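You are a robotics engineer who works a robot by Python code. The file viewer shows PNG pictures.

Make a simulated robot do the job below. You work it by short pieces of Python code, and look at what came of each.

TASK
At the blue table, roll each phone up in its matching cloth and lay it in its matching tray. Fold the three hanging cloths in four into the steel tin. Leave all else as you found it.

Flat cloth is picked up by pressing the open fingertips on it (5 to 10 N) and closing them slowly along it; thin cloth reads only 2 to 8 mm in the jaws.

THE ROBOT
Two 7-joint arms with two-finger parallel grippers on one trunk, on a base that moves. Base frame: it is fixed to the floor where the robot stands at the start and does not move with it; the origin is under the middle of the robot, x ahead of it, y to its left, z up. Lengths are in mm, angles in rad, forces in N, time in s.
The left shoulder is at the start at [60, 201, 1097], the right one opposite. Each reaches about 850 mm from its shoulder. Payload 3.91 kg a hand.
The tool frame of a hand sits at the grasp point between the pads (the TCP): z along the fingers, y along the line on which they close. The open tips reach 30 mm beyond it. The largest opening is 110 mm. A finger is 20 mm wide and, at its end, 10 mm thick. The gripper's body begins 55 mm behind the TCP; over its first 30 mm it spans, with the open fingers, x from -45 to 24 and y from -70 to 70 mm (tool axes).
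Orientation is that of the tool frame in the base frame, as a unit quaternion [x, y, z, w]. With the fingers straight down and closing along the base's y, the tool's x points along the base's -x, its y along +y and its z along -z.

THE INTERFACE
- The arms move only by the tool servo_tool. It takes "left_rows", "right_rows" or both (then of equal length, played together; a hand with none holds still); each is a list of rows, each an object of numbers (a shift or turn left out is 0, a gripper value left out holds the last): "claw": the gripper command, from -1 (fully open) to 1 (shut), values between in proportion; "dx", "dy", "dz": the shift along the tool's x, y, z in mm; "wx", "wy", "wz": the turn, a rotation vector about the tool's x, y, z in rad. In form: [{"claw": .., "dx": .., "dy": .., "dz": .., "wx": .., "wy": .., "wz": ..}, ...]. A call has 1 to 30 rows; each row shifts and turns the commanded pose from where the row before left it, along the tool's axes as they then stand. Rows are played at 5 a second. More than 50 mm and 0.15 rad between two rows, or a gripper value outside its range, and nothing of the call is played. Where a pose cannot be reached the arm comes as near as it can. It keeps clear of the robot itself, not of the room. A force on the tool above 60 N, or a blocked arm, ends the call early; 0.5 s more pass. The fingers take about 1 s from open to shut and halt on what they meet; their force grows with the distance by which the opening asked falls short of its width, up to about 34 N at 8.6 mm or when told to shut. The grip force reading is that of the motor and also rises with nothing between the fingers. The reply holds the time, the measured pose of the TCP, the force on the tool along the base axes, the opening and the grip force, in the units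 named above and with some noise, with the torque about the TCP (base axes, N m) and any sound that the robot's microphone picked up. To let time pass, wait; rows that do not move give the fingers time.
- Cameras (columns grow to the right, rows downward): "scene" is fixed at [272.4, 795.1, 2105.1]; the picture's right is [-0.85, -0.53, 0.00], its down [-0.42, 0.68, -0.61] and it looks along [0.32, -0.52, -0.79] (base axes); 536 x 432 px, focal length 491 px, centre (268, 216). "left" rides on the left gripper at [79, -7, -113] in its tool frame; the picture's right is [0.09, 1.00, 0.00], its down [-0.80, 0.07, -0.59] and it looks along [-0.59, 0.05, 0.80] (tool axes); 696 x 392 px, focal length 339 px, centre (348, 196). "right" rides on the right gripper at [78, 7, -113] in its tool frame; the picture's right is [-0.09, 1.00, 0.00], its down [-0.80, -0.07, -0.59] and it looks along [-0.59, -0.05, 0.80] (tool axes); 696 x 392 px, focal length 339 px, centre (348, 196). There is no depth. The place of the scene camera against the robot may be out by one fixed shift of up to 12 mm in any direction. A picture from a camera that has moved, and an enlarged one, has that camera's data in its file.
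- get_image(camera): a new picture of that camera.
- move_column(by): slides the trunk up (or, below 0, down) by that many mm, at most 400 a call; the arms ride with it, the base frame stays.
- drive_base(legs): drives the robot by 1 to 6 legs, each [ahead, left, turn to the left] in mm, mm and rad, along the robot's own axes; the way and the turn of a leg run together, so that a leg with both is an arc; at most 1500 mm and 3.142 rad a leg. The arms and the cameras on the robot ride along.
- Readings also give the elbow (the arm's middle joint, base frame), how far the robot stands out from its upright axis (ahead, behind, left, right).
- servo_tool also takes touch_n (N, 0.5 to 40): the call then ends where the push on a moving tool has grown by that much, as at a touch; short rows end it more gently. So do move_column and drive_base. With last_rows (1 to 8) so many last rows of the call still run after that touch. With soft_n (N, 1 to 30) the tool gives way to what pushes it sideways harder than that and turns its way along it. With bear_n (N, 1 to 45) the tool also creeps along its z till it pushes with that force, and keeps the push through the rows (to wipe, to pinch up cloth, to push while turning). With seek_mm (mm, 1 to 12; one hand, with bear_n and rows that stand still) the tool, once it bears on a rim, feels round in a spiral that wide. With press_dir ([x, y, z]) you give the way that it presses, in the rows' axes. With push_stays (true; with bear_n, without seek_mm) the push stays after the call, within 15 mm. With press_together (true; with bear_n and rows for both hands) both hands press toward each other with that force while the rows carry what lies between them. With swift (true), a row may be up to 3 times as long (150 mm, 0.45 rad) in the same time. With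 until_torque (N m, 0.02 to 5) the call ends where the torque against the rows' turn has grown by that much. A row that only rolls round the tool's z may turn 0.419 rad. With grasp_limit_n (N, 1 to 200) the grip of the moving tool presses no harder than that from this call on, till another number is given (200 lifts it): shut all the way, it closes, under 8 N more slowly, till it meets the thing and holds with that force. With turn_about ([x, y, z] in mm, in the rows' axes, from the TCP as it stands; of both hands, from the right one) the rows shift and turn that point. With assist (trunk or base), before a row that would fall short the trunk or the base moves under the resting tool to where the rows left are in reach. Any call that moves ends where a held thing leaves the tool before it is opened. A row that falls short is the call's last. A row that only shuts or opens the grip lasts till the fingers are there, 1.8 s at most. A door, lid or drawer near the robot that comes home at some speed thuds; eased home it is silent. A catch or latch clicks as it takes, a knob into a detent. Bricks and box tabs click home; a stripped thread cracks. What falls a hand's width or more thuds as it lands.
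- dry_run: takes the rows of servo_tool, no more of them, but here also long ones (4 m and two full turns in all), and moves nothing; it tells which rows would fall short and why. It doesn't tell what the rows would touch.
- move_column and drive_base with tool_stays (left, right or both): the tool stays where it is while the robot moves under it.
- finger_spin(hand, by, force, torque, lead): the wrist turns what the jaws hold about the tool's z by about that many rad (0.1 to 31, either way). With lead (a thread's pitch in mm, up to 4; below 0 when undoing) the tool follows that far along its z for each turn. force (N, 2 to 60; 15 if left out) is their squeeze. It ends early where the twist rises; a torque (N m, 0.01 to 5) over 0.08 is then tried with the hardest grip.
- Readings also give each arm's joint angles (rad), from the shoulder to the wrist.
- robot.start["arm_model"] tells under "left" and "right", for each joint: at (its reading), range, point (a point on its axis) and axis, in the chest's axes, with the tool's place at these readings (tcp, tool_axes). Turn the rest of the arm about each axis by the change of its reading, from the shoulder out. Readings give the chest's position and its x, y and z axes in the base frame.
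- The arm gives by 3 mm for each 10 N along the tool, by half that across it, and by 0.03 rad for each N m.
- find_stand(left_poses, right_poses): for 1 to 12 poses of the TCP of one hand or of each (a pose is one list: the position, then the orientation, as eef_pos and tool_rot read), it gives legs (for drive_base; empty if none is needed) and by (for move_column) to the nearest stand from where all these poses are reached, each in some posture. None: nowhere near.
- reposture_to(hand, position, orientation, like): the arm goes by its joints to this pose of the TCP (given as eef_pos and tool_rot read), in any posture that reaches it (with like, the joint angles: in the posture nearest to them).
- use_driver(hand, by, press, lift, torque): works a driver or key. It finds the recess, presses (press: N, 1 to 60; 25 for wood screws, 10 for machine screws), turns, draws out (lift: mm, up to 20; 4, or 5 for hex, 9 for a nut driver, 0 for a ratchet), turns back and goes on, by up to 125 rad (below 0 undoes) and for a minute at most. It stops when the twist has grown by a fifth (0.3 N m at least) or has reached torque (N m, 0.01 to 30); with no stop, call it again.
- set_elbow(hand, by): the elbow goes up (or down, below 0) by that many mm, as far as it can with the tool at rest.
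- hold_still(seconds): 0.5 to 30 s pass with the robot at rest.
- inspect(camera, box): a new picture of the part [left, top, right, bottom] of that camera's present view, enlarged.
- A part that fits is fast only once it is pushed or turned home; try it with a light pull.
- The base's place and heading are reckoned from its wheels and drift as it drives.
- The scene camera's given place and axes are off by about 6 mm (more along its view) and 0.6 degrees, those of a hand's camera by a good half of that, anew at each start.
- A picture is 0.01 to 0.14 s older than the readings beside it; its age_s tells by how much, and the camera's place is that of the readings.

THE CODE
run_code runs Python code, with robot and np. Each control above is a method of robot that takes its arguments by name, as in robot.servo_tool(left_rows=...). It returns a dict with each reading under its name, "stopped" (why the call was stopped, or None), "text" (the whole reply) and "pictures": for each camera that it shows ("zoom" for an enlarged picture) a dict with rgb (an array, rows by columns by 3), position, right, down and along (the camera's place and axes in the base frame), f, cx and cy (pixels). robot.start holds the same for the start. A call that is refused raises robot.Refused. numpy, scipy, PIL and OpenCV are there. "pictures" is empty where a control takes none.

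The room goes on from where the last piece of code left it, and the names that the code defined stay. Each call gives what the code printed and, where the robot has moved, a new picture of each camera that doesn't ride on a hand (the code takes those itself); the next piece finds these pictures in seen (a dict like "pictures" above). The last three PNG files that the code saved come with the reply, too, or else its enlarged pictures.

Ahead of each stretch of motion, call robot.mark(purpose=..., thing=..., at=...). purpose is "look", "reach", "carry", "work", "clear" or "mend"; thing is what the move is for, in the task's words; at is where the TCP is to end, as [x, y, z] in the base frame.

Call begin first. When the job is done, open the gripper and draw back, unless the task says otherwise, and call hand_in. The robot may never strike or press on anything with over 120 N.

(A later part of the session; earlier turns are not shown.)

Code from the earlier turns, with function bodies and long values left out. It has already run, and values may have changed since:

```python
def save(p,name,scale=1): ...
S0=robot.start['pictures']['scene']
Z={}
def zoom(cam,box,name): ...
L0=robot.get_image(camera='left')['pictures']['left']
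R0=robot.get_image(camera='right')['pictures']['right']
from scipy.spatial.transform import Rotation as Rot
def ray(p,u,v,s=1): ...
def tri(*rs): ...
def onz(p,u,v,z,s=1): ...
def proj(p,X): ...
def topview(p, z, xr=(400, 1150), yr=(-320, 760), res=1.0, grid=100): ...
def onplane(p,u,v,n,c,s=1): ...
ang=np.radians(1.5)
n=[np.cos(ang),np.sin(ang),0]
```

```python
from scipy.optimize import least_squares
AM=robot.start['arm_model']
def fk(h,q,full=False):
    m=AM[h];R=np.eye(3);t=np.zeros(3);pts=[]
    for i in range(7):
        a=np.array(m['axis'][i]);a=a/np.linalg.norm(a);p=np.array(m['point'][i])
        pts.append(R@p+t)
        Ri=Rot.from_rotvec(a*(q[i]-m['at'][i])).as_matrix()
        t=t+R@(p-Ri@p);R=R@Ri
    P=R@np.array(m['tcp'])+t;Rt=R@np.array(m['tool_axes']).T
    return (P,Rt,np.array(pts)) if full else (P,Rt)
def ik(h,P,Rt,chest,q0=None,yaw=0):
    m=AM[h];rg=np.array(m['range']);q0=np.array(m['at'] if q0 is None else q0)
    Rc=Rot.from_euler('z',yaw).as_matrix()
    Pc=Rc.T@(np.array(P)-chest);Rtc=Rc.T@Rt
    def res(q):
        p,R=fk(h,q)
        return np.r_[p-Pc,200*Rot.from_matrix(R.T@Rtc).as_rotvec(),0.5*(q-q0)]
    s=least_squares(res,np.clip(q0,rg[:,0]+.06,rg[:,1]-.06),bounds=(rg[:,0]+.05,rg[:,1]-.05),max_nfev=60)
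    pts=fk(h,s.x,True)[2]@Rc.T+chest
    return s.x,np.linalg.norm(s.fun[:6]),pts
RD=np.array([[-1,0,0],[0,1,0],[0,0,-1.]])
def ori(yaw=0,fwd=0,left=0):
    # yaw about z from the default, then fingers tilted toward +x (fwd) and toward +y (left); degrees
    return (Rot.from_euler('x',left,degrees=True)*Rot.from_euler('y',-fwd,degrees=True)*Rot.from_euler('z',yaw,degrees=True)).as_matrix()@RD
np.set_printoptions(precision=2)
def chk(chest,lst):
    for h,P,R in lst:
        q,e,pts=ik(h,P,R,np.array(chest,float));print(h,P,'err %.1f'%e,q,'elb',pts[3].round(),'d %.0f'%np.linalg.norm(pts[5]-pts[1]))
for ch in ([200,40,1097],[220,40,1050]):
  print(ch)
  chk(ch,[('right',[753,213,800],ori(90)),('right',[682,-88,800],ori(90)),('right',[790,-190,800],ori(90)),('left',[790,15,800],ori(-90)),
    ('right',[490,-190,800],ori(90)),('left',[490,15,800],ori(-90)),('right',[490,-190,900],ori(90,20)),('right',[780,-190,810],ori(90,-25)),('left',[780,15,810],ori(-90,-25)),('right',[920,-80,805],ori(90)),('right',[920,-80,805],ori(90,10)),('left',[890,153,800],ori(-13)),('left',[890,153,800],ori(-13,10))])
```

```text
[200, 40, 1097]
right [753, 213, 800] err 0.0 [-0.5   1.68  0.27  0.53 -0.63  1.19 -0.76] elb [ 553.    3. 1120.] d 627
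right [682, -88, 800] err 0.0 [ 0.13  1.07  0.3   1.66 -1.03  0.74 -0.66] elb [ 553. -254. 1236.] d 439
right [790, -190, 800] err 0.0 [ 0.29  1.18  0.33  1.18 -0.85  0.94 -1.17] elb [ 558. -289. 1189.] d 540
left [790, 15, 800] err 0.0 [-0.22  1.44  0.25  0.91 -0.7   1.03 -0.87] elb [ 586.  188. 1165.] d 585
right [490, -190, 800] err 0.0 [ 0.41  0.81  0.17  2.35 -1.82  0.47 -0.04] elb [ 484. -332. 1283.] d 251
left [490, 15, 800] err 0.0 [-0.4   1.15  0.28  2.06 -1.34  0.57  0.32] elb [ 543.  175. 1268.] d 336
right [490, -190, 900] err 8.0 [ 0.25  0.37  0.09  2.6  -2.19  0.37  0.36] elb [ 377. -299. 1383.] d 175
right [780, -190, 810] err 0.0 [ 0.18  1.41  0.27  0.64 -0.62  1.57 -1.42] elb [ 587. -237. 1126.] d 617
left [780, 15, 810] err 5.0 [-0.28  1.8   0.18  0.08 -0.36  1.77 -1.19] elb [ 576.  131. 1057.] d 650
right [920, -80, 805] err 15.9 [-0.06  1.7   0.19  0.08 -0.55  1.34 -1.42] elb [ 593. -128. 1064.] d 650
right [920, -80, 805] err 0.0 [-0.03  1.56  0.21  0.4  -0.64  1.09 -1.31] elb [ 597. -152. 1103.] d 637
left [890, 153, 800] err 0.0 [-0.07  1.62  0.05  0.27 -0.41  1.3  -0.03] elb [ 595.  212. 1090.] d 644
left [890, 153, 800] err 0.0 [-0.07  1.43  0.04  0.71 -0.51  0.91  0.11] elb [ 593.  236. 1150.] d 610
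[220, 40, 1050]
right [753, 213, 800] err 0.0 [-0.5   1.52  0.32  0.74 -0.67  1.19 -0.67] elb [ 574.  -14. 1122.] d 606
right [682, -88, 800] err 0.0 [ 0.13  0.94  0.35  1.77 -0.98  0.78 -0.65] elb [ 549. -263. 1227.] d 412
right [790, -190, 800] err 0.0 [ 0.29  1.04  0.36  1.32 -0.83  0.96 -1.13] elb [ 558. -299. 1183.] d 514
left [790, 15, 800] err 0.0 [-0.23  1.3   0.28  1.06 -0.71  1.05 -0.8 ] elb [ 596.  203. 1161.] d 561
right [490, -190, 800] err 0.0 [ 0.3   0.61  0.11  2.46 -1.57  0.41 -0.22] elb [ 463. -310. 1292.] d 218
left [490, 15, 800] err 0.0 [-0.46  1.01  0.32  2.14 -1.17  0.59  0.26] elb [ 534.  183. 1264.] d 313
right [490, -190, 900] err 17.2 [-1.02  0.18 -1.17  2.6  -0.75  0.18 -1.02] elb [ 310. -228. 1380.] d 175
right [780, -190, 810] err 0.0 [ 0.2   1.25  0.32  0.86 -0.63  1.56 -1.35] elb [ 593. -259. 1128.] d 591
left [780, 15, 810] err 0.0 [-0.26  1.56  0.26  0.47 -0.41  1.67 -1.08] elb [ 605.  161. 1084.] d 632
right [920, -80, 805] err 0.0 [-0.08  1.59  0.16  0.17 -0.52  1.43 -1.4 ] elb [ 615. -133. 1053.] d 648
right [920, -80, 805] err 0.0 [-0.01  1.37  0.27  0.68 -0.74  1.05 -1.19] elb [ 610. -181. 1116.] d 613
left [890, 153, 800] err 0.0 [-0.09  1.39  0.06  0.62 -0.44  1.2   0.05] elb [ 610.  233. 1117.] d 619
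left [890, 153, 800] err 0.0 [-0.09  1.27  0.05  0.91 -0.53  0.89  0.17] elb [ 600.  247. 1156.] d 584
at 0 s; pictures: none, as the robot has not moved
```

```python
print('cushion corners',[onz(Z['zf'],u,v,40,2) for u,v in [(565,487),(655,235),(305,378)]])
ST=dict(robot.start)
def upd(r):
    for k,v in r.items():
        if k not in('pictures',): ST[k]=v
    return r
def pose(h):
    return np.array(ST[h+'_eef_pos'],float),Rot.from_quat(ST[h+'_tool_rot']).as_matrix()
def brief(r):
    s='t=%.1f stop=%s'%(r['time'],r['stopped'])
    for h in('left','right'):
        if h+'_eef_pos' in r: s+='\n %s p=%s F=%s open=%.1f grip=%.1f'%(h,r[h+'_eef_pos'],r[h+'_ft_force'],r[h+'_opening'],r[h+'_grasp_force'])
    print(s)
robot.mark(purpose='reach',thing='purple phone',at=[753,213,800])
r=upd(robot.drive_base(legs=[[205,60,0]]));print(r['text'])
r=upd(robot.move_column(by=-35));print(r['text'])
def cams():
    return robot.get_image(camera='left')['pictures']['left'],robot.get_image(camera='right')['pictures']['right']
L1,R1=cams();save(L1,'l.png',1.6);save(R1,'r.png',1.6)
```

```text
cushion corners [array([ 199.4 , -299.19,   40.  ]), array([ 226.86, -653.49,   40.  ]), array([ 497.99, -267.61,   40.  ])]
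time: 2.0
left_eef_pos: [536.5, 246.5, 1339.4]
left_tool_rot: [-0.001, 1.0, -0.001, -0.002]
left_ft_force: [0.3, 0.3, 0.3]
left_torque: [-0.04, 0.03, 0.0]
left_opening: 110.0
left_grasp_force: 0.0
left_joint angles: [-0.482, 0.047, 0.087, 1.272, -0.326, 1.998, 0.461]
left_elbow: [280.0, 372.0, 1416.0]
right_eef_pos: [576.9, -13.9, 1286.6]
right_tool_rot: [0.0, 1.0, 0.0, -0.003]
right_ft_force: [-0.1, 0.1, -0.4]
right_torque: [-0.02, -0.03, 0.01]
right_opening: 110.0
right_grasp_force: 0.1
right_joint angles: [-0.511, 0.267, 0.232, 1.3, -0.325, 1.815, 0.705]
right_elbow: [344.0, -209.9, 1418.0]
trunk travel left (down, up): [-541.0, 49.0]
robot x, y, heading: [203.8, 60.9, -0.001]
stands out: [420.0, 290.0, 390.0, 350.0]
chest position: [208.0, 61.8, 1096.4]
chest axes: [[1.0, 0.0016, -0.0017], [-0.0016, 1.0, -0.0003], [0.0017, 0.0003, 1.0]]
time: 3.1
left_eef_pos: [535.5, 246.5, 1304.5]
left_tool_rot: [-0.001, 1.0, -0.001, -0.001]
left_ft_force: [0.1, 0.2, 0.3]
left_torque: [-0.03, 0.02, 0.0]
left_opening: 110.0
left_grasp_force: 0.0
left_joint angles: [-0.49, 0.047, 0.079, 1.272, -0.326, 1.998, 0.461]
left_elbow: [279.0, 372.0, 1381.0]
right_eef_pos: [575.8, -14.4, 1251.9]
right_tool_rot: [0.0, 1.0, 0.0, -0.002]
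right_ft_force: [-0.1, 0.3, 0.1]
right_torque: [-0.04, -0.01, 0.01]
right_opening: 110.0
right_grasp_force: 0.0
right_joint angles: [-0.51, 0.265, 0.236, 1.302, -0.325, 1.813, 0.703]
right_elbow: [344.0, -211.0, 1383.0]
trunk travel left (down, up): [-506.0, 84.0]
robot x, y, heading: [203.6, 60.9, -0.001]
stands out: [420.0, 290.0, 390.0, 350.0]
chest position: [207.3, 61.6, 1061.3]
chest axes: [[1.0, 0.0016, -0.0011], [-0.0016, 1.0, -0.0002], [0.0011, 0.0002, 1.0]]
at 3 s; pictures: scene, l.png, r.png
```

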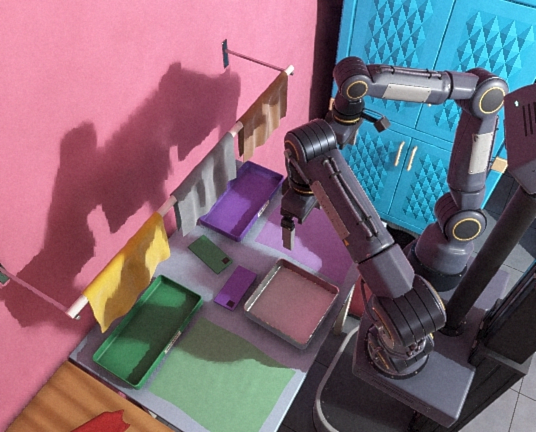

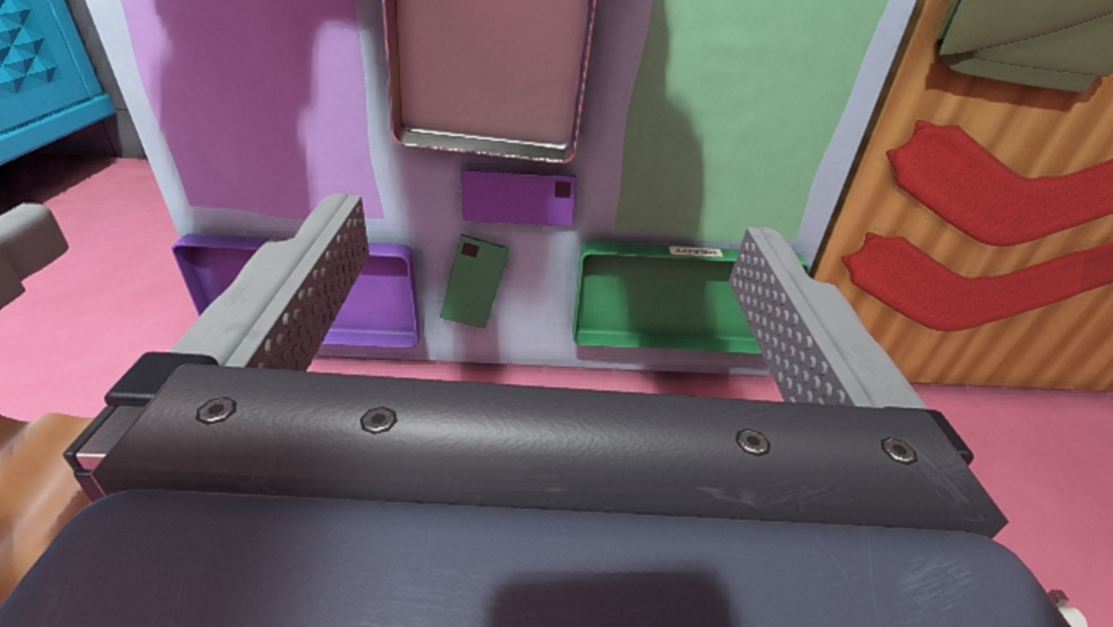

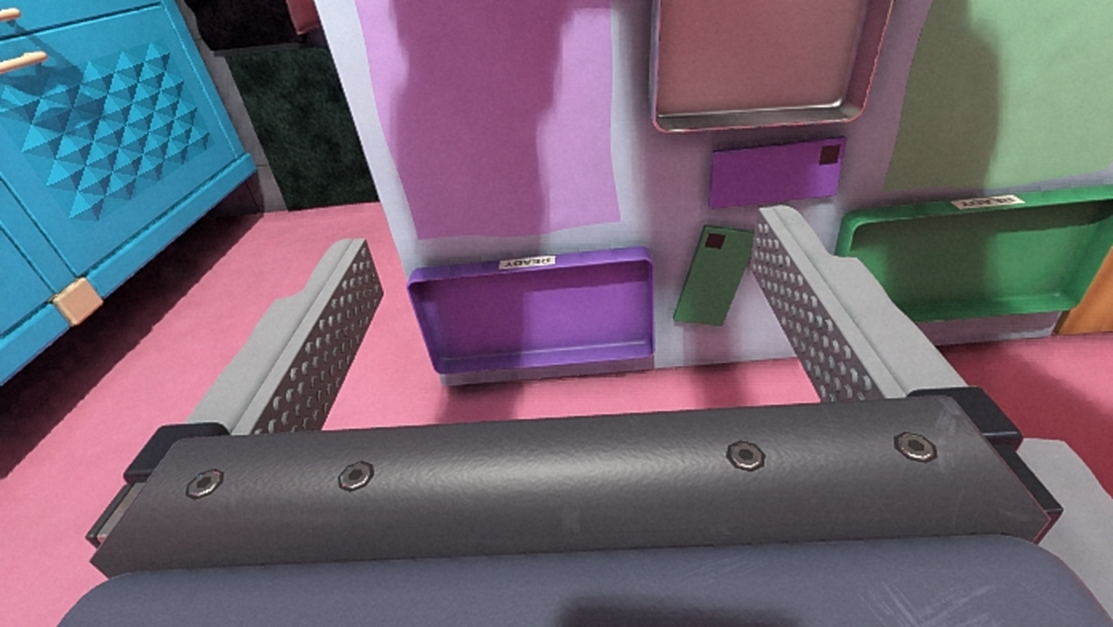

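```python
zoom('left',[225,60,465,220],'l1z');zoom('right',[380,55,620,215],'r1z')
save(Z['l1z'],'l1z.png',2);save(Z['r1z'],'r1z.png',2)
zoom('scene',[175,225,345,355],'s1z');save(Z['s1z'],'s1z.png',2)
```

```text
l1z (392, 696, 3) {'position': array([ 457.9,  239.9, 1416.5]), 'right': array([-0.09,  1.  , -0.  ]), 'down': array([0.8 , 0.07, 0.59]), 'along': array([ 0.59,  0.05, -0.81]), 'f': 830.3, 'cx': 355.4, 'cy': 333.2, 'age_s': 0.023}
r1z (392, 696, 3) {'position': array([ 497.5,   -8.8, 1365.5]), 'right': array([0.09, 1.  , 0.  ]), 'down': array([ 0.8 , -0.07,  0.59]), 'along': array([ 0.59, -0.05, -0.81]), 'f': 830.3, 'cx': -24.4, 'cy': 345.5, 'age_s': 0.032}
s1z (432, 536, 3) {'position': array([ 272.3,  795.1, 2105.1]), 'right': array([-0.85, -0.53,  0.  ]), 'down': array([-0.42,  0.68, -0.61]), 'along': array([ 0.32, -0.52, -0.79]), 'f': 1548.3, 'cx': 293.2, 'cy': -17.3, 'age_s': 0.081}
at 3 s; pictures: l1z.png, r1z.png, s1z.png
```

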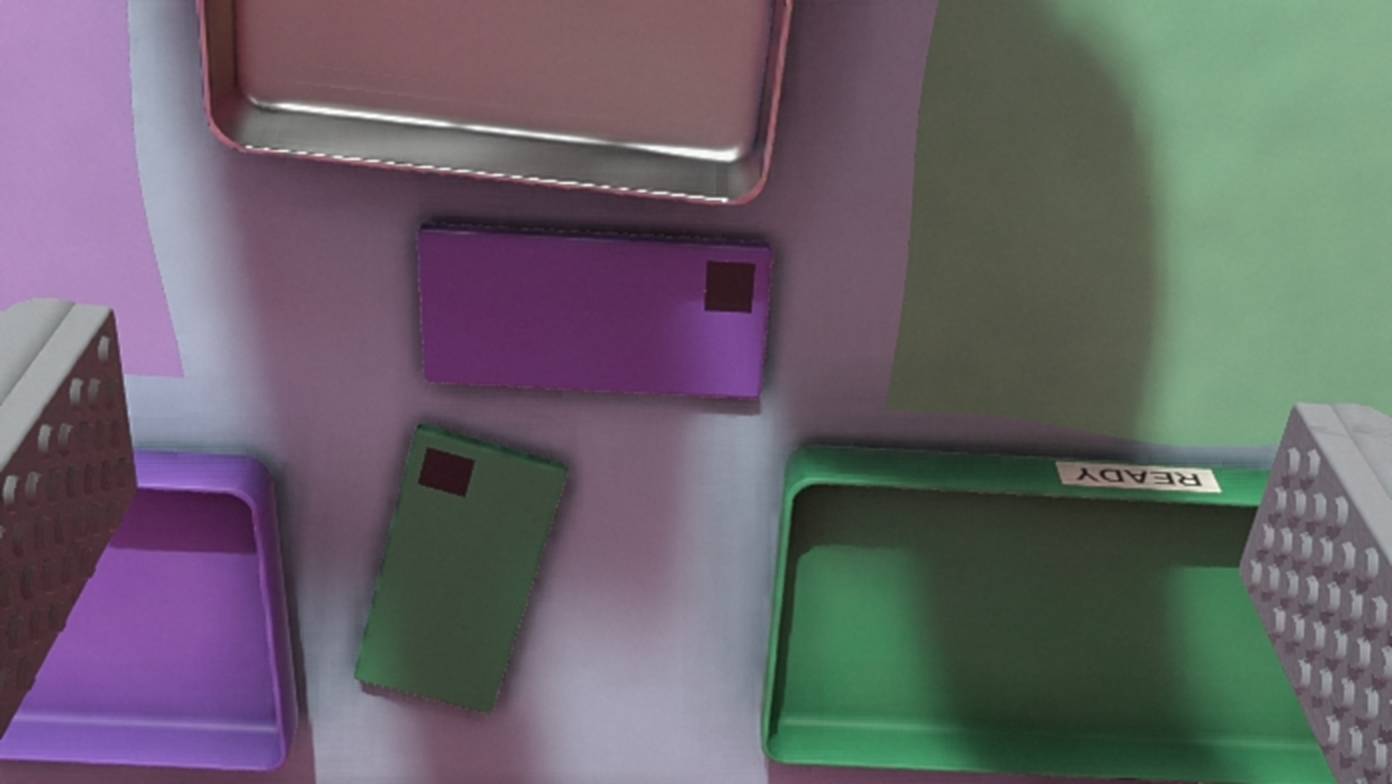

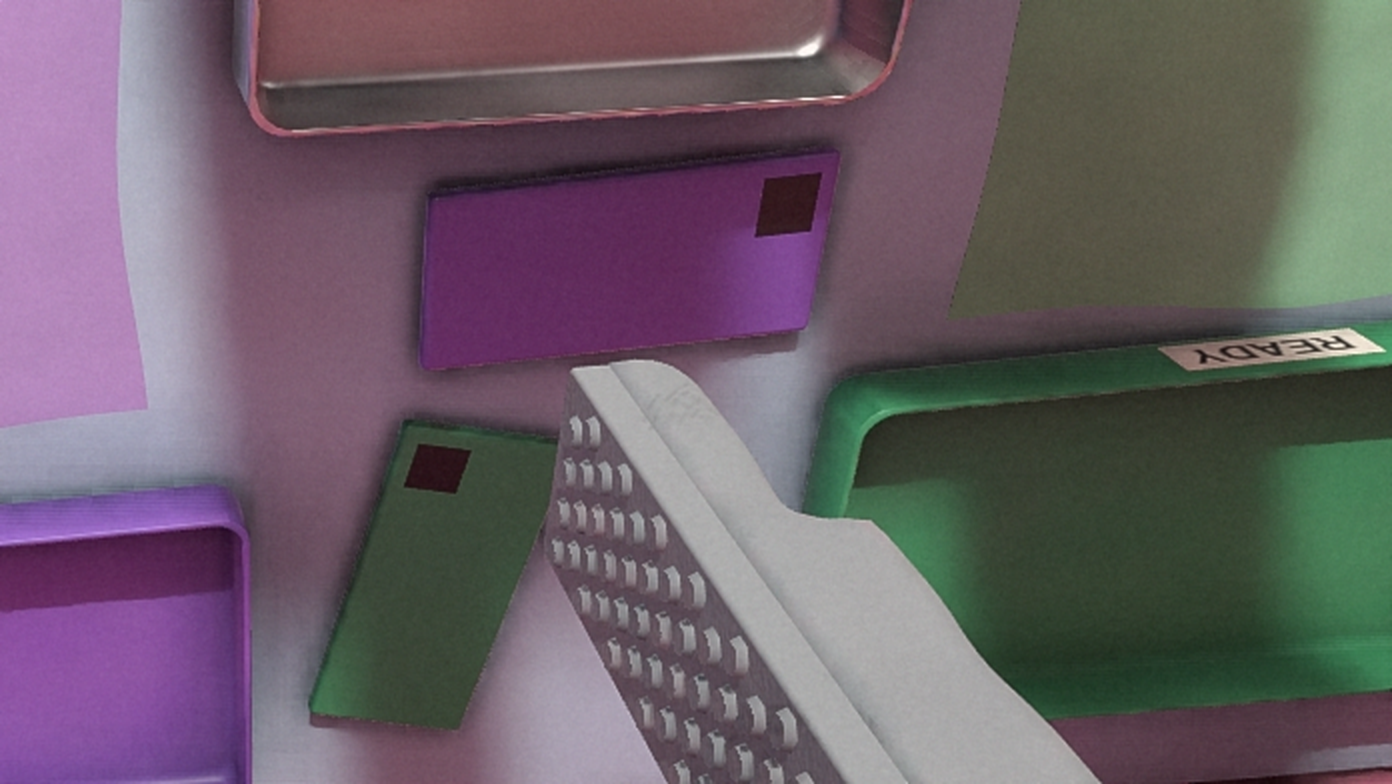

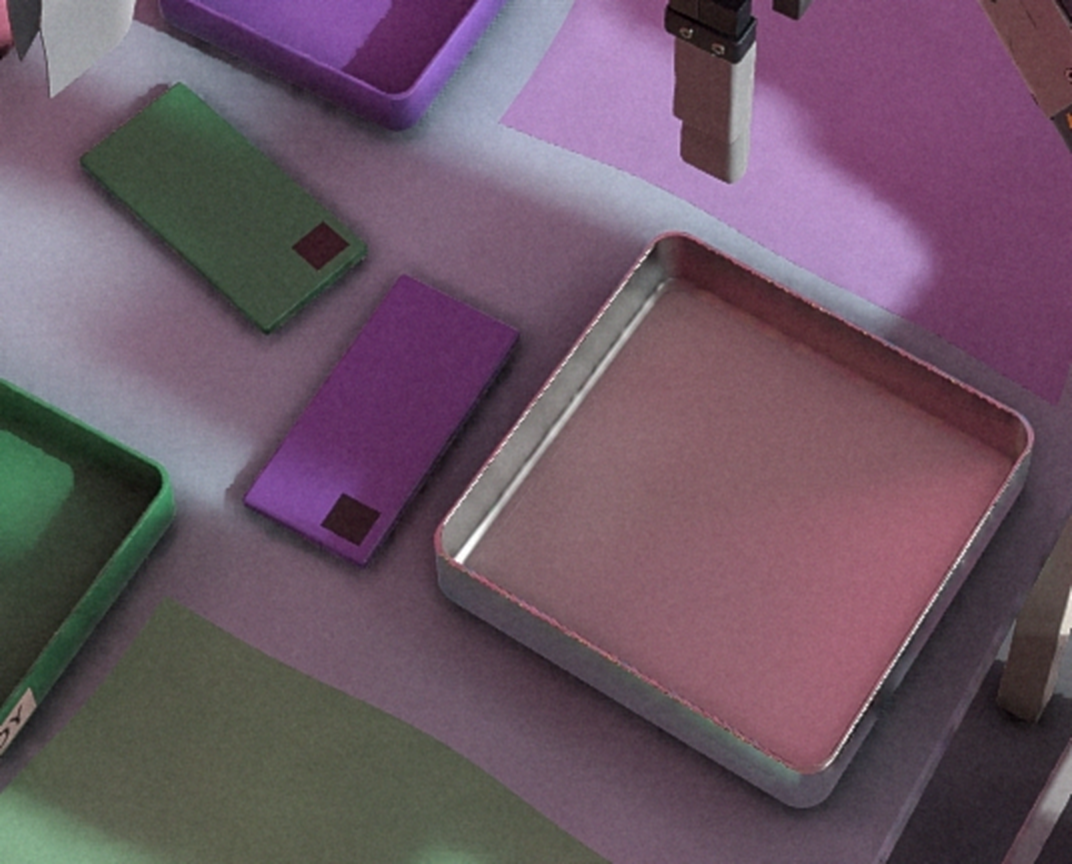

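```python
np.set_printoptions(precision=1)
P={
'pp_nr':((420,231),(429,196),(518,327)),
'pp_nl':((772,247),(838,152),(361,563)),
'pp_fl':((759,396),(806,328),(245,498)),
'pp_fr':((426,381),(423,370),(403,275)),
'gp_nr':((418,430),(404,427),(366,247)),
'gp_fr':((356,678),(310,711),(179,82)),
'gp_fl':((490,712),(460,729),(80,159)),
'gp_nl':((568,470),None,(268,329)),
'pc_fl':((184,376),(147,408),(498,122)),
'gc_fr':((888,408),(949,317),(166,597)),
'tin_fr':((220,138),(262,126),(665,234)),
'tin_fl':((757,195),(878,85),(436,545)),
'ptr_nl':((245,498),(241,530),(398,95)),
'gtr_nr':((797,487),(869,425),(163,474)),
}
for k,(l,r_,s) in P.items():
    a=ray(Z['l1z'],*l,2);c=ray(Z['s1z'],*s,2)
    if r_: 
        b=ray(Z['r1z'],*r_,2);print(k,*tri(a,b),'| all',*tri(a,b,c),'| z778',onz(Z['l1z'],*l,778,2),onz(Z['r1z'],*r_,778,2),onz(Z['s1z'],*s,778,2))
    else: print(k,*tri(a,c),onz(Z['l1z'],*l,778,2))
```

```text
pp_nr [724.1 145.  772.4] [0.6 0.6] | all [718.3 143.6 783.8] [3.1 2.6 2.9] | z778 [721.1 145.9 778. ] [722.6 143.7 778. ] [717.7 139.4 778. ]
pp_nl [718.1 287.2 776.2] [2. 2.] | all [715.2 286.4 778.5] [0.5 3.9 3.7] | z778 [715.3 286.9 778. ] [719.5 286.8 778. ] [711.6 286.5 778. ]
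pp_fl [783.9 288.8 778.9] [2.2 2.2] | all [780.6 288.  781.3] [0.6 4.2 3.8] | z778 [781.9 288.7 778. ] [786.8 289.8 778. ] [777.8 287.5 778. ]
pp_fr [790.3 147.1 776.2] [1.7 1.7] | all [784.9 146.5 782.9] [1.6 3.8 3.5] | z778 [787.4 147.4 778. ] [791.3 146.8 778. ] [783.  144.3 778. ]
gp_nr [816.6 142.6 771.8] [1.8 1.8] | all [810.2 141.8 780.6] [2.2 3.6 3. ] | z778 [811.2 143.6 778. ] [815.2 141.3 778. ] [808.1 140.3 778. ]
gp_fr [954.3 110.6 773.1] [1.8 1.8] | all [947.9 110.1 781.2] [2.7 2.3 1.1] | z778 [948.3 111.8 778. ] [952.8 109.8 778. ] [949.  107.4 778. ]
gp_fl [965.  176.1 779.5] [2.2 2.2] | all [962.1 175.7 782.5] [1.9 2.6 0.8] | z778 [963.4 176.1 778. ] [968.9 176.9 778. ] [963.6 173.6 778. ]
gp_nl [818.9 209.6 788. ] [0.5 0.5] [825.2 208.9 778. ]
pc_fl [802.1  41.7 766.4] [1.6 1.6] | all [794.9  42.3 778.2] [3.1 3.1 2.5] | z778 [794.1  45.4 778. ] [798.   40.8 778. ] [792.8  40.8 778. ]
gc_fr [787.9 345.5 771.9] [1.9 1.9] | all [785.8 345.6 771.7] [0.3 3.9 4. ] | z778 [782.7 344.4 778. ] [787.1 342.5 778. ] [779.2 348.8 778. ]
tin_fr [679.9  78.  810.4] [1.4 1.4] | all [675.1  77.8 818.5] [2.4 3.6 4.1] | z778 [690.3  69.4 778. ] [692.1  83.2 778. ] [683.7  54.3 778. ]
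tin_fl [683.2 276.7 813.3] [1.7 1.7] | all [679.6 275.5 816.5] [1.  4.2 4.7] | z778 [694.4 278.7 778. ] [697.  295.3 778. ] [686.7 260.2 778. ]
ptr_nl [837.3  73.8 805.9] [2. 2.] | all [832.8  73.8 812.3] [2.3 2.7 1.3] | z778 [852.1  66.5 778. ] [856.7  78.1 778. ] [846.6  53.9 778. ]
gtr_nr [812.6 307.4 804.5] [2.6 2.6] | all [810.5 307.1 805.4] [1.3 4.1 2.8] | z778 [824.8 310.2 778. ] [830.7 323.2 778. ] [818.8 297.7 778. ]
at 3 s; pictures: none, as the robot has not moved
```

```python
from scipy.interpolate import PchipInterpolator, CubicSpline
def cl(mm): return float(np.clip(1-mm/55.,-1,1))
CL={'left':-1.,'right':-1.}
def dense(h,wps,start=None):
    # wps: (pos or None, R or None, opening mm or None); returns smooth curve in a common parameter 0..len(wps)
    p,R=pose(h) if start is None else start
    Ps=[p];Rs=[R];Cs=[CL[h]]
    for w in wps:
        w=tuple(w)+(None,)*(3-len(w))
        Ps.append(Ps[-1] if w[0] is None else np.array(w[0],float));Rs.append(Rs[-1] if w[1] is None else w[1]);Cs.append(Cs[-1] if w[2] is None else cl(w[2]))
    return np.array(Ps),Rs,np.array(Cs)
def plan(left=None,right=None,v=42,w=0.125,nmin=2,ease=2.0):
    H={h:dense(h,x) for h,x in(('left',left),('right',right)) if x is not None}
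    m=len(next(iter(H.values()))[0])
    assert all(len(x[0])==m for x in H.values())
    vs=np.broadcast_to(v,m-1)
    seg=np.array([max(max(np.linalg.norm(P[i+1]-P[i])/vs[i],Rot.from_matrix(R[i].T@R[i+1]).magnitude()/w,0.3) for P,R,C in H.values()) for i in range(m-1)])
    T=np.r_[0,np.cumsum(seg)]
    n=max(nmin,int(np.ceil(T[-1]+ease)))
    while True:
        tt=(np.arange(n*20)+.5)/20;e=min(ease,n/2)
        sp=np.clip(np.minimum(tt,n-tt)/max(e,1e-6),0,1);s=np.r_[0,np.cumsum(sp)][::20];s=s/s[-1]*T[-1]
        out={};ok=True
        for h,(P,R,C) in H.items():
            Rm=R[len(R)//2]
            rv=np.array([Rot.from_matrix(Rm.T@x).as_rotvec() for x in R])
            p=PchipInterpolator(T,P)(s);rr=[Rm@Rot.from_rotvec(x).as_matrix() for x in PchipInterpolator(T,rv)(s)];c=np.interp(s,T,C)
            rows=torows(p,rr,c);out[h]=rows
            for x in rows:
                if np.linalg.norm([x['dx'],x['dy'],x['dz']])>49.5 or np.linalg.norm([x['wx'],x['wy'],x['wz']])>0.148: ok=False
            PLAN[h]=(p,rr,c)
        if ok: return out
        n+=1
PLAN={}
def torows(p,rr,c):
    rows=[]
    for i in range(1,len(p)):
        d=rr[i-1].T@(p[i]-p[i-1]);wv=Rot.from_matrix(rr[i-1].T@rr[i]).as_rotvec()
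        rows.append(dict(claw=float(np.clip(c[i],-1,1)),dx=float(d[0]),dy=float(d[1]),dz=float(d[2]),wx=float(wv[0]),wy=float(wv[1]),wz=float(wv[2])))
    return rows
def play(pl,quiet=False,**kw):
    n=len(next(iter(pl.values())))
    for i in range(0,n,30):
        r=upd(robot.servo_tool(**{h+'_rows':x[i:i+30] for h,x in pl.items()},**kw))
        for h,x in pl.items(): CL[h]=x[min(i+30,n)-1].get('claw',CL[h])
        if r['stopped']: break
    if not quiet: print('rows',n,end=' ');brief(r)
    return r
def dry(pl):
    r=robot.dry_run(**{h+'_rows':x[:30] for h,x in pl.items()});print(len(next(iter(pl.values()))),r['text'])
ZT=768
robot.mark(purpose='reach',thing='purple phone',at=[753.5,217,800])
pl=plan(right=[([680,130,1010],ori(62),95),([748,212,880],ori(92.4),84),([753.5,217,815],ori(92.4),84)],v=[44,40,25])
dry(pl)
```

```text
19 every row is in reach
at 3 s; pictures: scene
```

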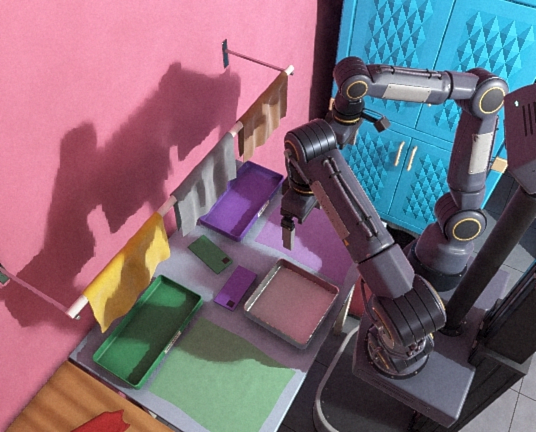

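```python
r=play(pl);print(r['text'])
R2=robot.get_image(camera='right')['pictures']['right'];save(R2,'r.png',2)
```

```text
rows 19 t=7.9 stop=None
 left p=[535.6, 247.5, 1304.3] F=[-0.2, 0.1, 0.0] open=110.0 grip=0.2
 right p=[753.6, 217.2, 815.8] F=[-0.1, 0.2, -0.2] open=84.0 grip=0.0
time: 7.9
left_eef_pos: [535.6, 247.5, 1304.3]
left_tool_rot: [-0.001, 1.0, -0.001, -0.001]
left_ft_force: [-0.2, 0.1, 0.0]
left_torque: [-0.02, -0.03, 0.0]
left_opening: 110.0
left_grasp_force: 0.2
left_joint angles: [-0.49, 0.044, 0.079, 1.274, -0.325, 1.997, 0.463]
left_elbow: [279.0, 372.0, 1381.0]
right_eef_pos: [753.6, 217.2, 815.8]
right_tool_rot: [0.721, -0.693, 0.001, 0.001]
right_ft_force: [-0.1, 0.2, -0.2]
right_torque: [-0.03, -0.02, 0.02]
right_opening: 84.0
right_grasp_force: 0.0
right_joint angles: [-0.461, 1.492, 0.337, 0.763, -0.698, 1.19, -0.724]
right_elbow: [568.0, -8.0, 1138.0]
right joints allow a turn about the tool's z of: [4.014, -2.269]
trunk travel left (down, up): [-506.0, 84.0]
robot x, y, heading: [203.7, 60.9, -0.001]
stands out: [600.0, 290.0, 390.0, 290.0]
chest position: [208.1, 62.5, 1061.3]
chest axes: [[1.0, 0.0016, -0.0019], [-0.0016, 1.0, -0.001], [0.0019, 0.001, 1.0]]
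at 8 s; pictures: scene, r.png
```

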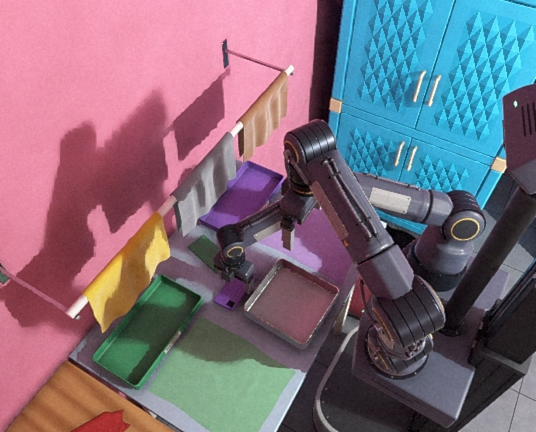

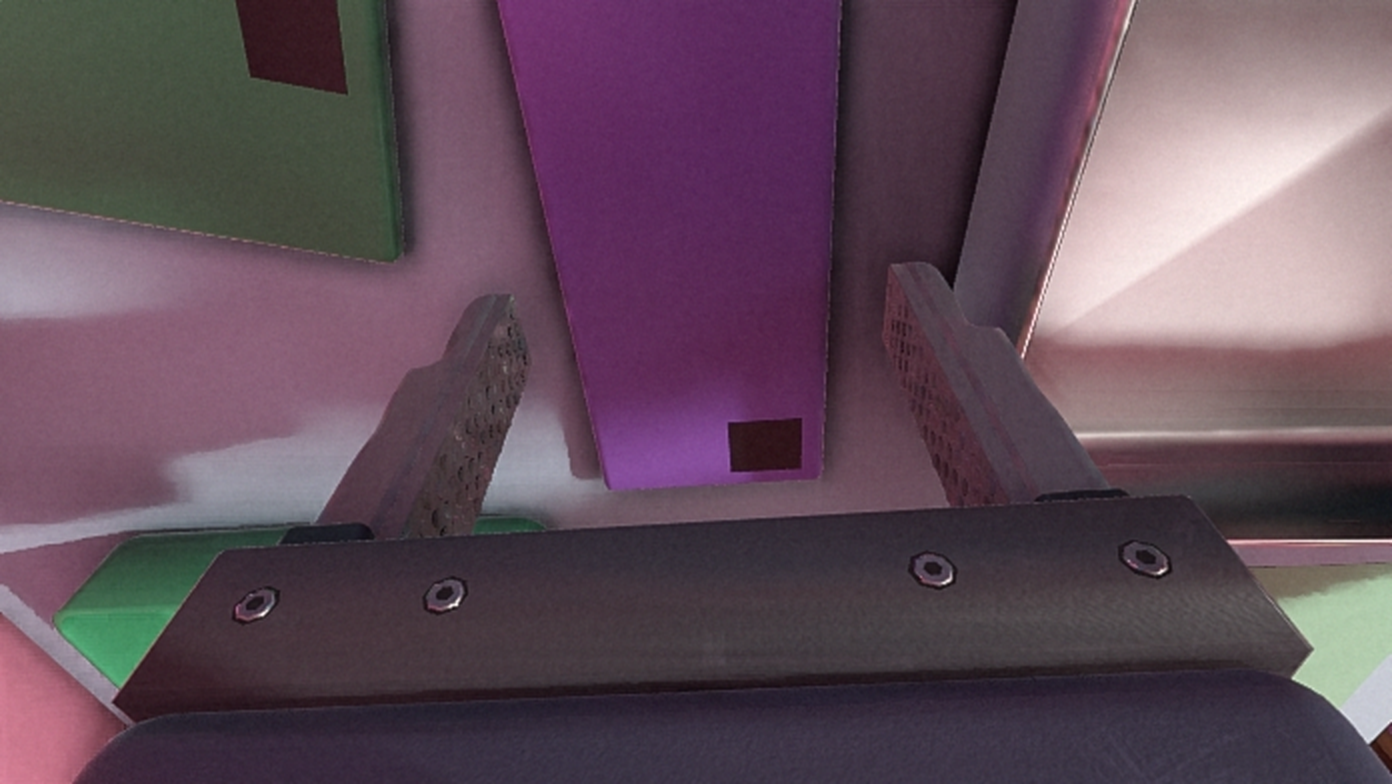

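```python
for u,v in [(608,489),(822,477),(499,0),(838,0),(393,262)]: print(onz(R2,u,v,776,2))
print(tri(ray(R2,608,489,2),ray(Z['l1z'],759,396,2),ray(Z['r1z'],806,328,2)),tri(ray(R2,822,477,2),ray(Z['l1z'],772,247,2),ray(Z['r1z'],838,152,2)))
r=play({'right':[dict(dz=5),dict(dz=5),dict(dz=3),dict(dz=2),dict(dz=2),dict(dz=2),dict(dz=2),dict(dz=2),dict(dz=2),dict(dz=-1.5)]},touch_n=3,last_rows=1)
print(r['text'])
```

```text
[785.2 286.4 776. ]
[718.4 284.6 776. ]
[789.5 152.3 776. ]
[722.8 155.7 776. ]
[828.1 206.6 776. ]
(array([786.1, 289.7, 774. ]), array([1. , 2. , 2.8])) (array([718.5, 287.3, 774.4]), array([1. , 1.6, 2.4]))
rows 10 t=10.1 stop=None
 left p=[535.7, 247.5, 1304.2] F=[-0.1, 0.0, 0.2] open=110.0 grip=0.1
 right p=[753.1, 217.3, 791.4] F=[-0.1, 0.2, -0.1] open=84.0 grip=0.1
time: 10.1
left_eef_pos: [535.7, 247.5, 1304.2]
left_tool_rot: [-0.001, 1.0, -0.001, -0.001]
left_ft_force: [-0.1, 0.0, 0.2]
left_torque: [0.0, -0.02, 0.0]
left_opening: 110.0
left_grasp_force: 0.1
left_joint angles: [-0.49, 0.044, 0.079, 1.274, -0.326, 1.997, 0.463]
left_elbow: [279.0, 372.0, 1381.0]
right_eef_pos: [753.1, 217.3, 791.4]
right_tool_rot: [0.721, -0.693, 0.001, 0.001]
right_ft_force: [-0.1, 0.2, -0.1]
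right_torque: [-0.02, -0.01, 0.02]
right_opening: 84.0
right_grasp_force: 0.1
right_joint angles: [-0.454, 1.538, 0.326, 0.747, -0.703, 1.159, -0.726]
right_elbow: [570.0, -4.0, 1123.0]
right joints allow a turn about the tool's z of: [4.014, -2.269]
trunk travel left (down, up): [-506.0, 84.0]
robot x, y, heading: [203.7, 60.9, -0.001]
stands out: [600.0, 290.0, 390.0, 290.0]
chest position: [208.1, 62.5, 1061.3]
chest axes: [[1.0, 0.0016, -0.0019], [-0.0016, 1.0, -0.001], [0.0019, 0.001, 1.0]]
at 10 s; pictures: scene
```

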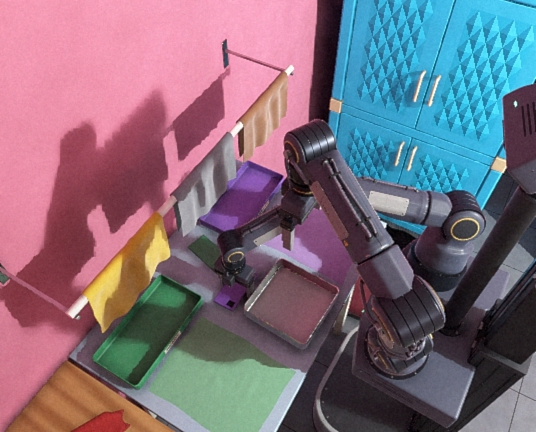

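```python
R3=robot.get_image(camera='right')['pictures']['right'];save(R3,'r.png',2)
zoom('right',[220,100,500,260],'rz');save(Z['rz'],'rz.png',2)
zoom('scene',[205,245,275,315],'sz');save(Z['sz'],'sz.png',2)
p,R=pose('right')
for zz in (20,25,30):
  print(zz,[(proj(R3,p+R@np.array([10,s*42,zz]))*2+.5).round() for s in(-1,1)])
```

```text
rz (392, 696, 3) {'position': array([749.3, 137.5, 905. ]), 'right': array([-1. ,  0.1, -0. ]), 'down': array([0. , 0.8, 0.6]), 'along': array([ 0. ,  0.6, -0.8]), 'f': 830.3, 'cx': 318.6, 'cy': 235.2, 'age_s': 0.049}
sz (432, 536, 3) {'position': array([ 272.3,  795.1, 2105.1]), 'right': array([-0.9, -0.5,  0. ]), 'down': array([-0.4,  0.7, -0.6]), 'along': array([ 0.3, -0.5, -0.8]), 'f': 3030.7, 'cx': 440.8, 'cy': -179.0, 'age_s': 0.064}
20 [array([506., 303.]), array([887., 273.])]
25 [array([511., 293.]), array([882., 262.])]
30 [array([516., 283.]), array([877., 253.])]
at 10 s; pictures: r.png, rz.png, sz.png
```

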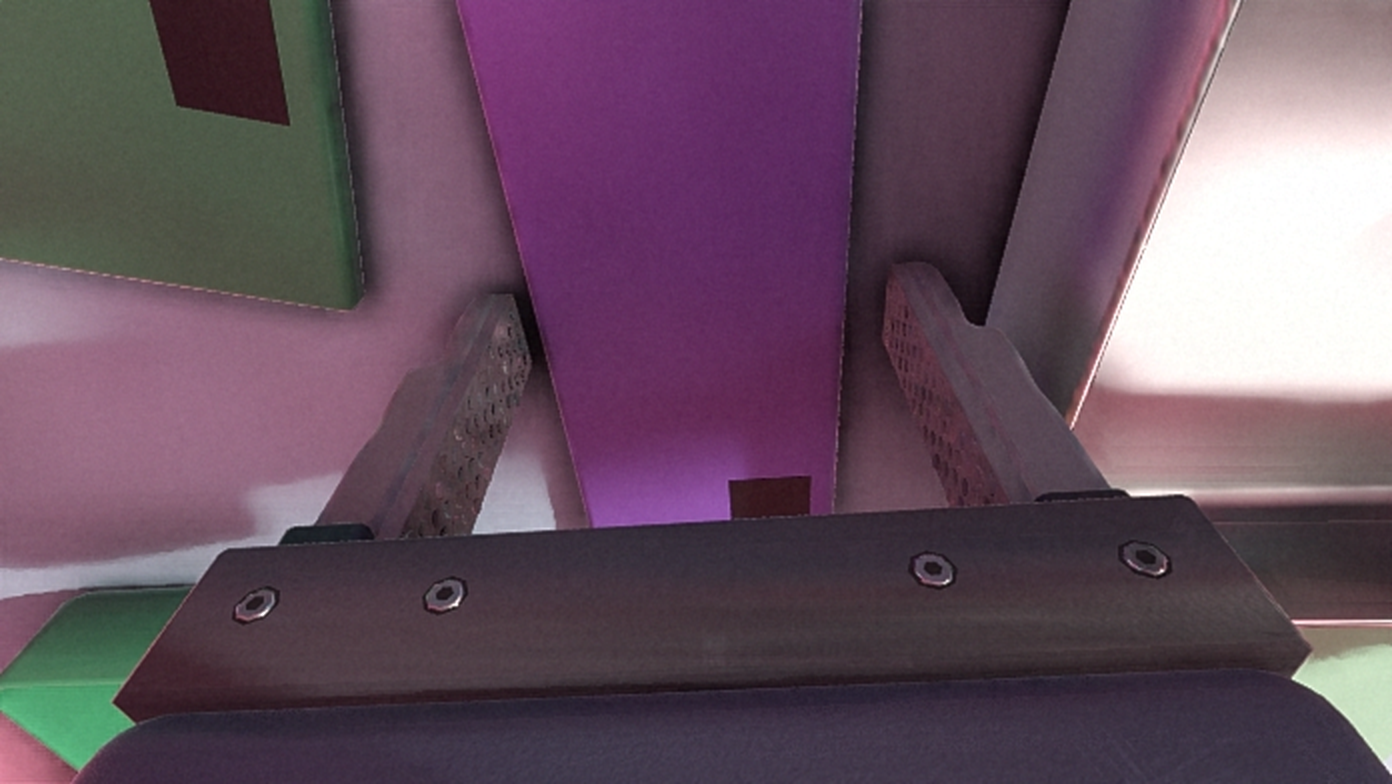

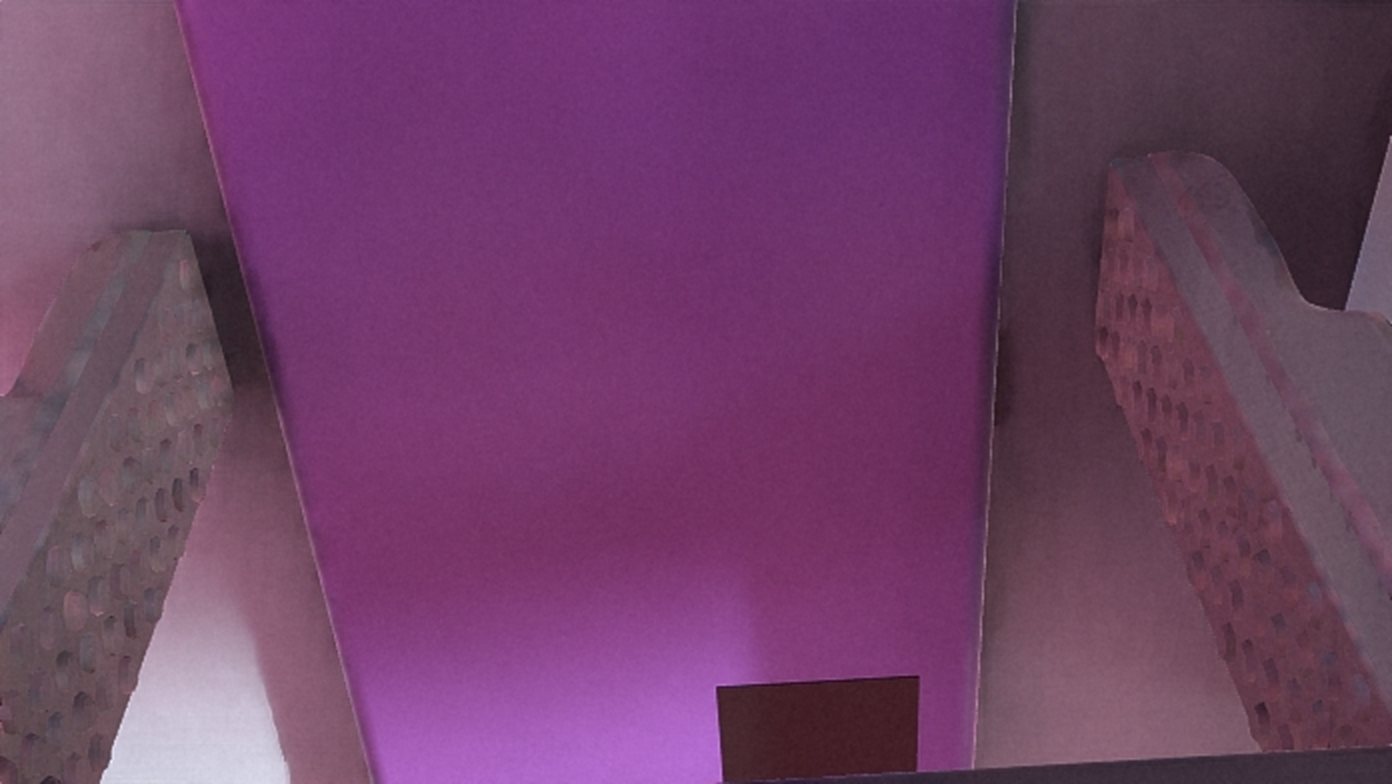

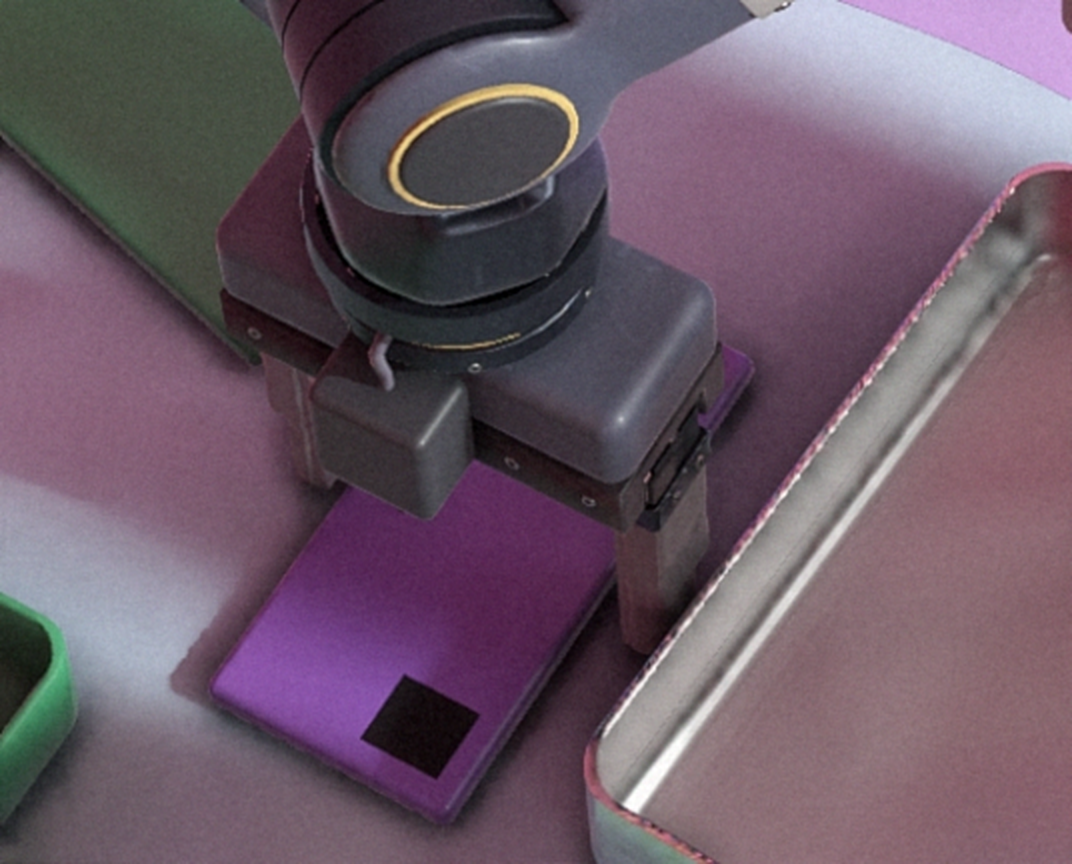

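```python
print(tri(ray(R2,801,418,2),ray(R3,810,476,2)),tri(ray(R2,347,94,2),ray(R3,289,125,2)),tri(ray(R2,251,77,2),ray(R3,177,105,2)))
r=play({'right':[dict(dz=1.5)]*6+[dict(dz=-1.5)]},touch_n=3,last_rows=1)
print(r['text'][:200])
```

```text
(array([725.8, 261.7, 775. ]), array([0.1, 0.1])) (array([825.4, 167.7, 776.4]), array([0., 0.])) (array([845.1, 163.7, 775. ]), array([0.1, 0.1]))
rows 7 t=11.8 stop=None
 left p=[535.6, 247.5, 1304.2] F=[0.1, -0.2, 0.1] open=110.0 grip=0.1
 right p=[753.1, 217.5, 790.9] F=[-0.3, -0.1, -0.2] open=84.0 grip=0.2
time: 11.8
left_eef_pos: [535.6, 247.5, 1304.2]
left_tool_rot: [-0.001, 1.0, -0.001, -0.001]
left_ft_force: [0.1, -0.2, 0.1]
left_torque: [0.02, 0.01, 0.0]
left_opening: 110.0
left_grasp_force: 0.1
le
at 12 s; pictures: scene
```

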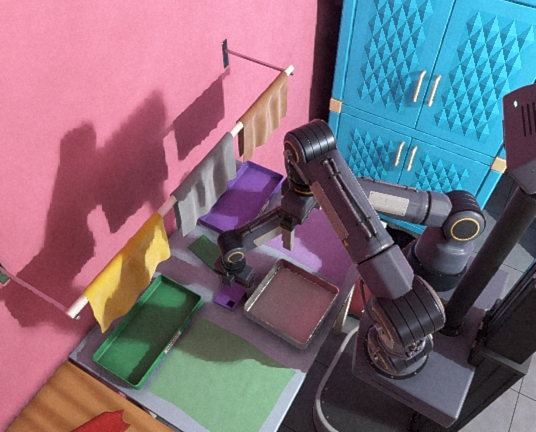

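```python
print([k for k in r.keys()]);print(r['text'][-300:])
ZC=790.0; ZT=765.5
r=play({'right':[dict(claw=1.0)]},grasp_limit_n=20)
if 60<r['right_opening']<72:
    robot.mark(purpose='carry',thing='purple phone',at=[691,-87,793])
    pl=plan(right=[([755,212,850],None),([735,90,872],None),([695,-70,840],ori(91)),([691,-87,800],ori(91))],v=[25,42,42,22])
    r=play(pl)
    R4=robot.get_image(camera='right')['pictures']['right'];save(R4,'r.png',2)
    L4=robot.get_image(camera='left')['pictures']['left'];save(L4,'l.png',2)
    topview(R4,ZT,xr=(450,900),yr=(-300,150),res=.5,grid=50).save('t.png')
```

```text
['stopped', 'text', 'time', 'left_eef_pos', 'left_tool_rot', 'left_ft_force', 'left_torque', 'left_opening', 'left_grasp_force', 'left_joint angles', 'left_elbow', 'right_eef_pos', 'right_tool_rot', 'right_ft_force', 'right_torque', 'right_opening', 'right_grasp_force', 'right_joint angles', 'right_elbow', "right joints allow a turn about the tool's z of", 'a touch in row 4; it went on from row 7', 'trunk travel left (down, up)', 'robot x, y, heading', 'stands out', 'chest position', 'chest axes', 'pictures']
4, -2.269]
a touch in row 4; it went on from row 7
trunk travel left (down, up): [-506.0, 84.0]
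robot x, y, heading: [203.7, 60.9, -0.001]
stands out: [600.0, 290.0, 390.0, 290.0]
chest position: [208.1, 62.5, 1061.3]
chest axes: [[1.0, 0.0016, -0.0019], [-0.0016, 1.0, -0.001], [0.0019, 0.001, 1.0]]
rows 1 t=13.2 stop=None
 left p=[535.7, 247.5, 1304.2] F=[-0.3, 0.1, 0.3] open=110.0 grip=0.0
 right p=[753.0, 217.2, 791.2] F=[-0.1, -0.5, -0.1] open=69.6 grip=20.4
rows 15 t=17.1 stop=None
 left p=[535.7, 246.3, 1304.4] F=[-0.2, 0.2, 0.1] open=110.0 grip=0.0
 right p=[692.2, -86.9, 799.4] F=[-0.2, 0.0, -1.8] open=69.6 grip=19.3
at 17 s; pictures: scene, r.png, l.png, t.png
```

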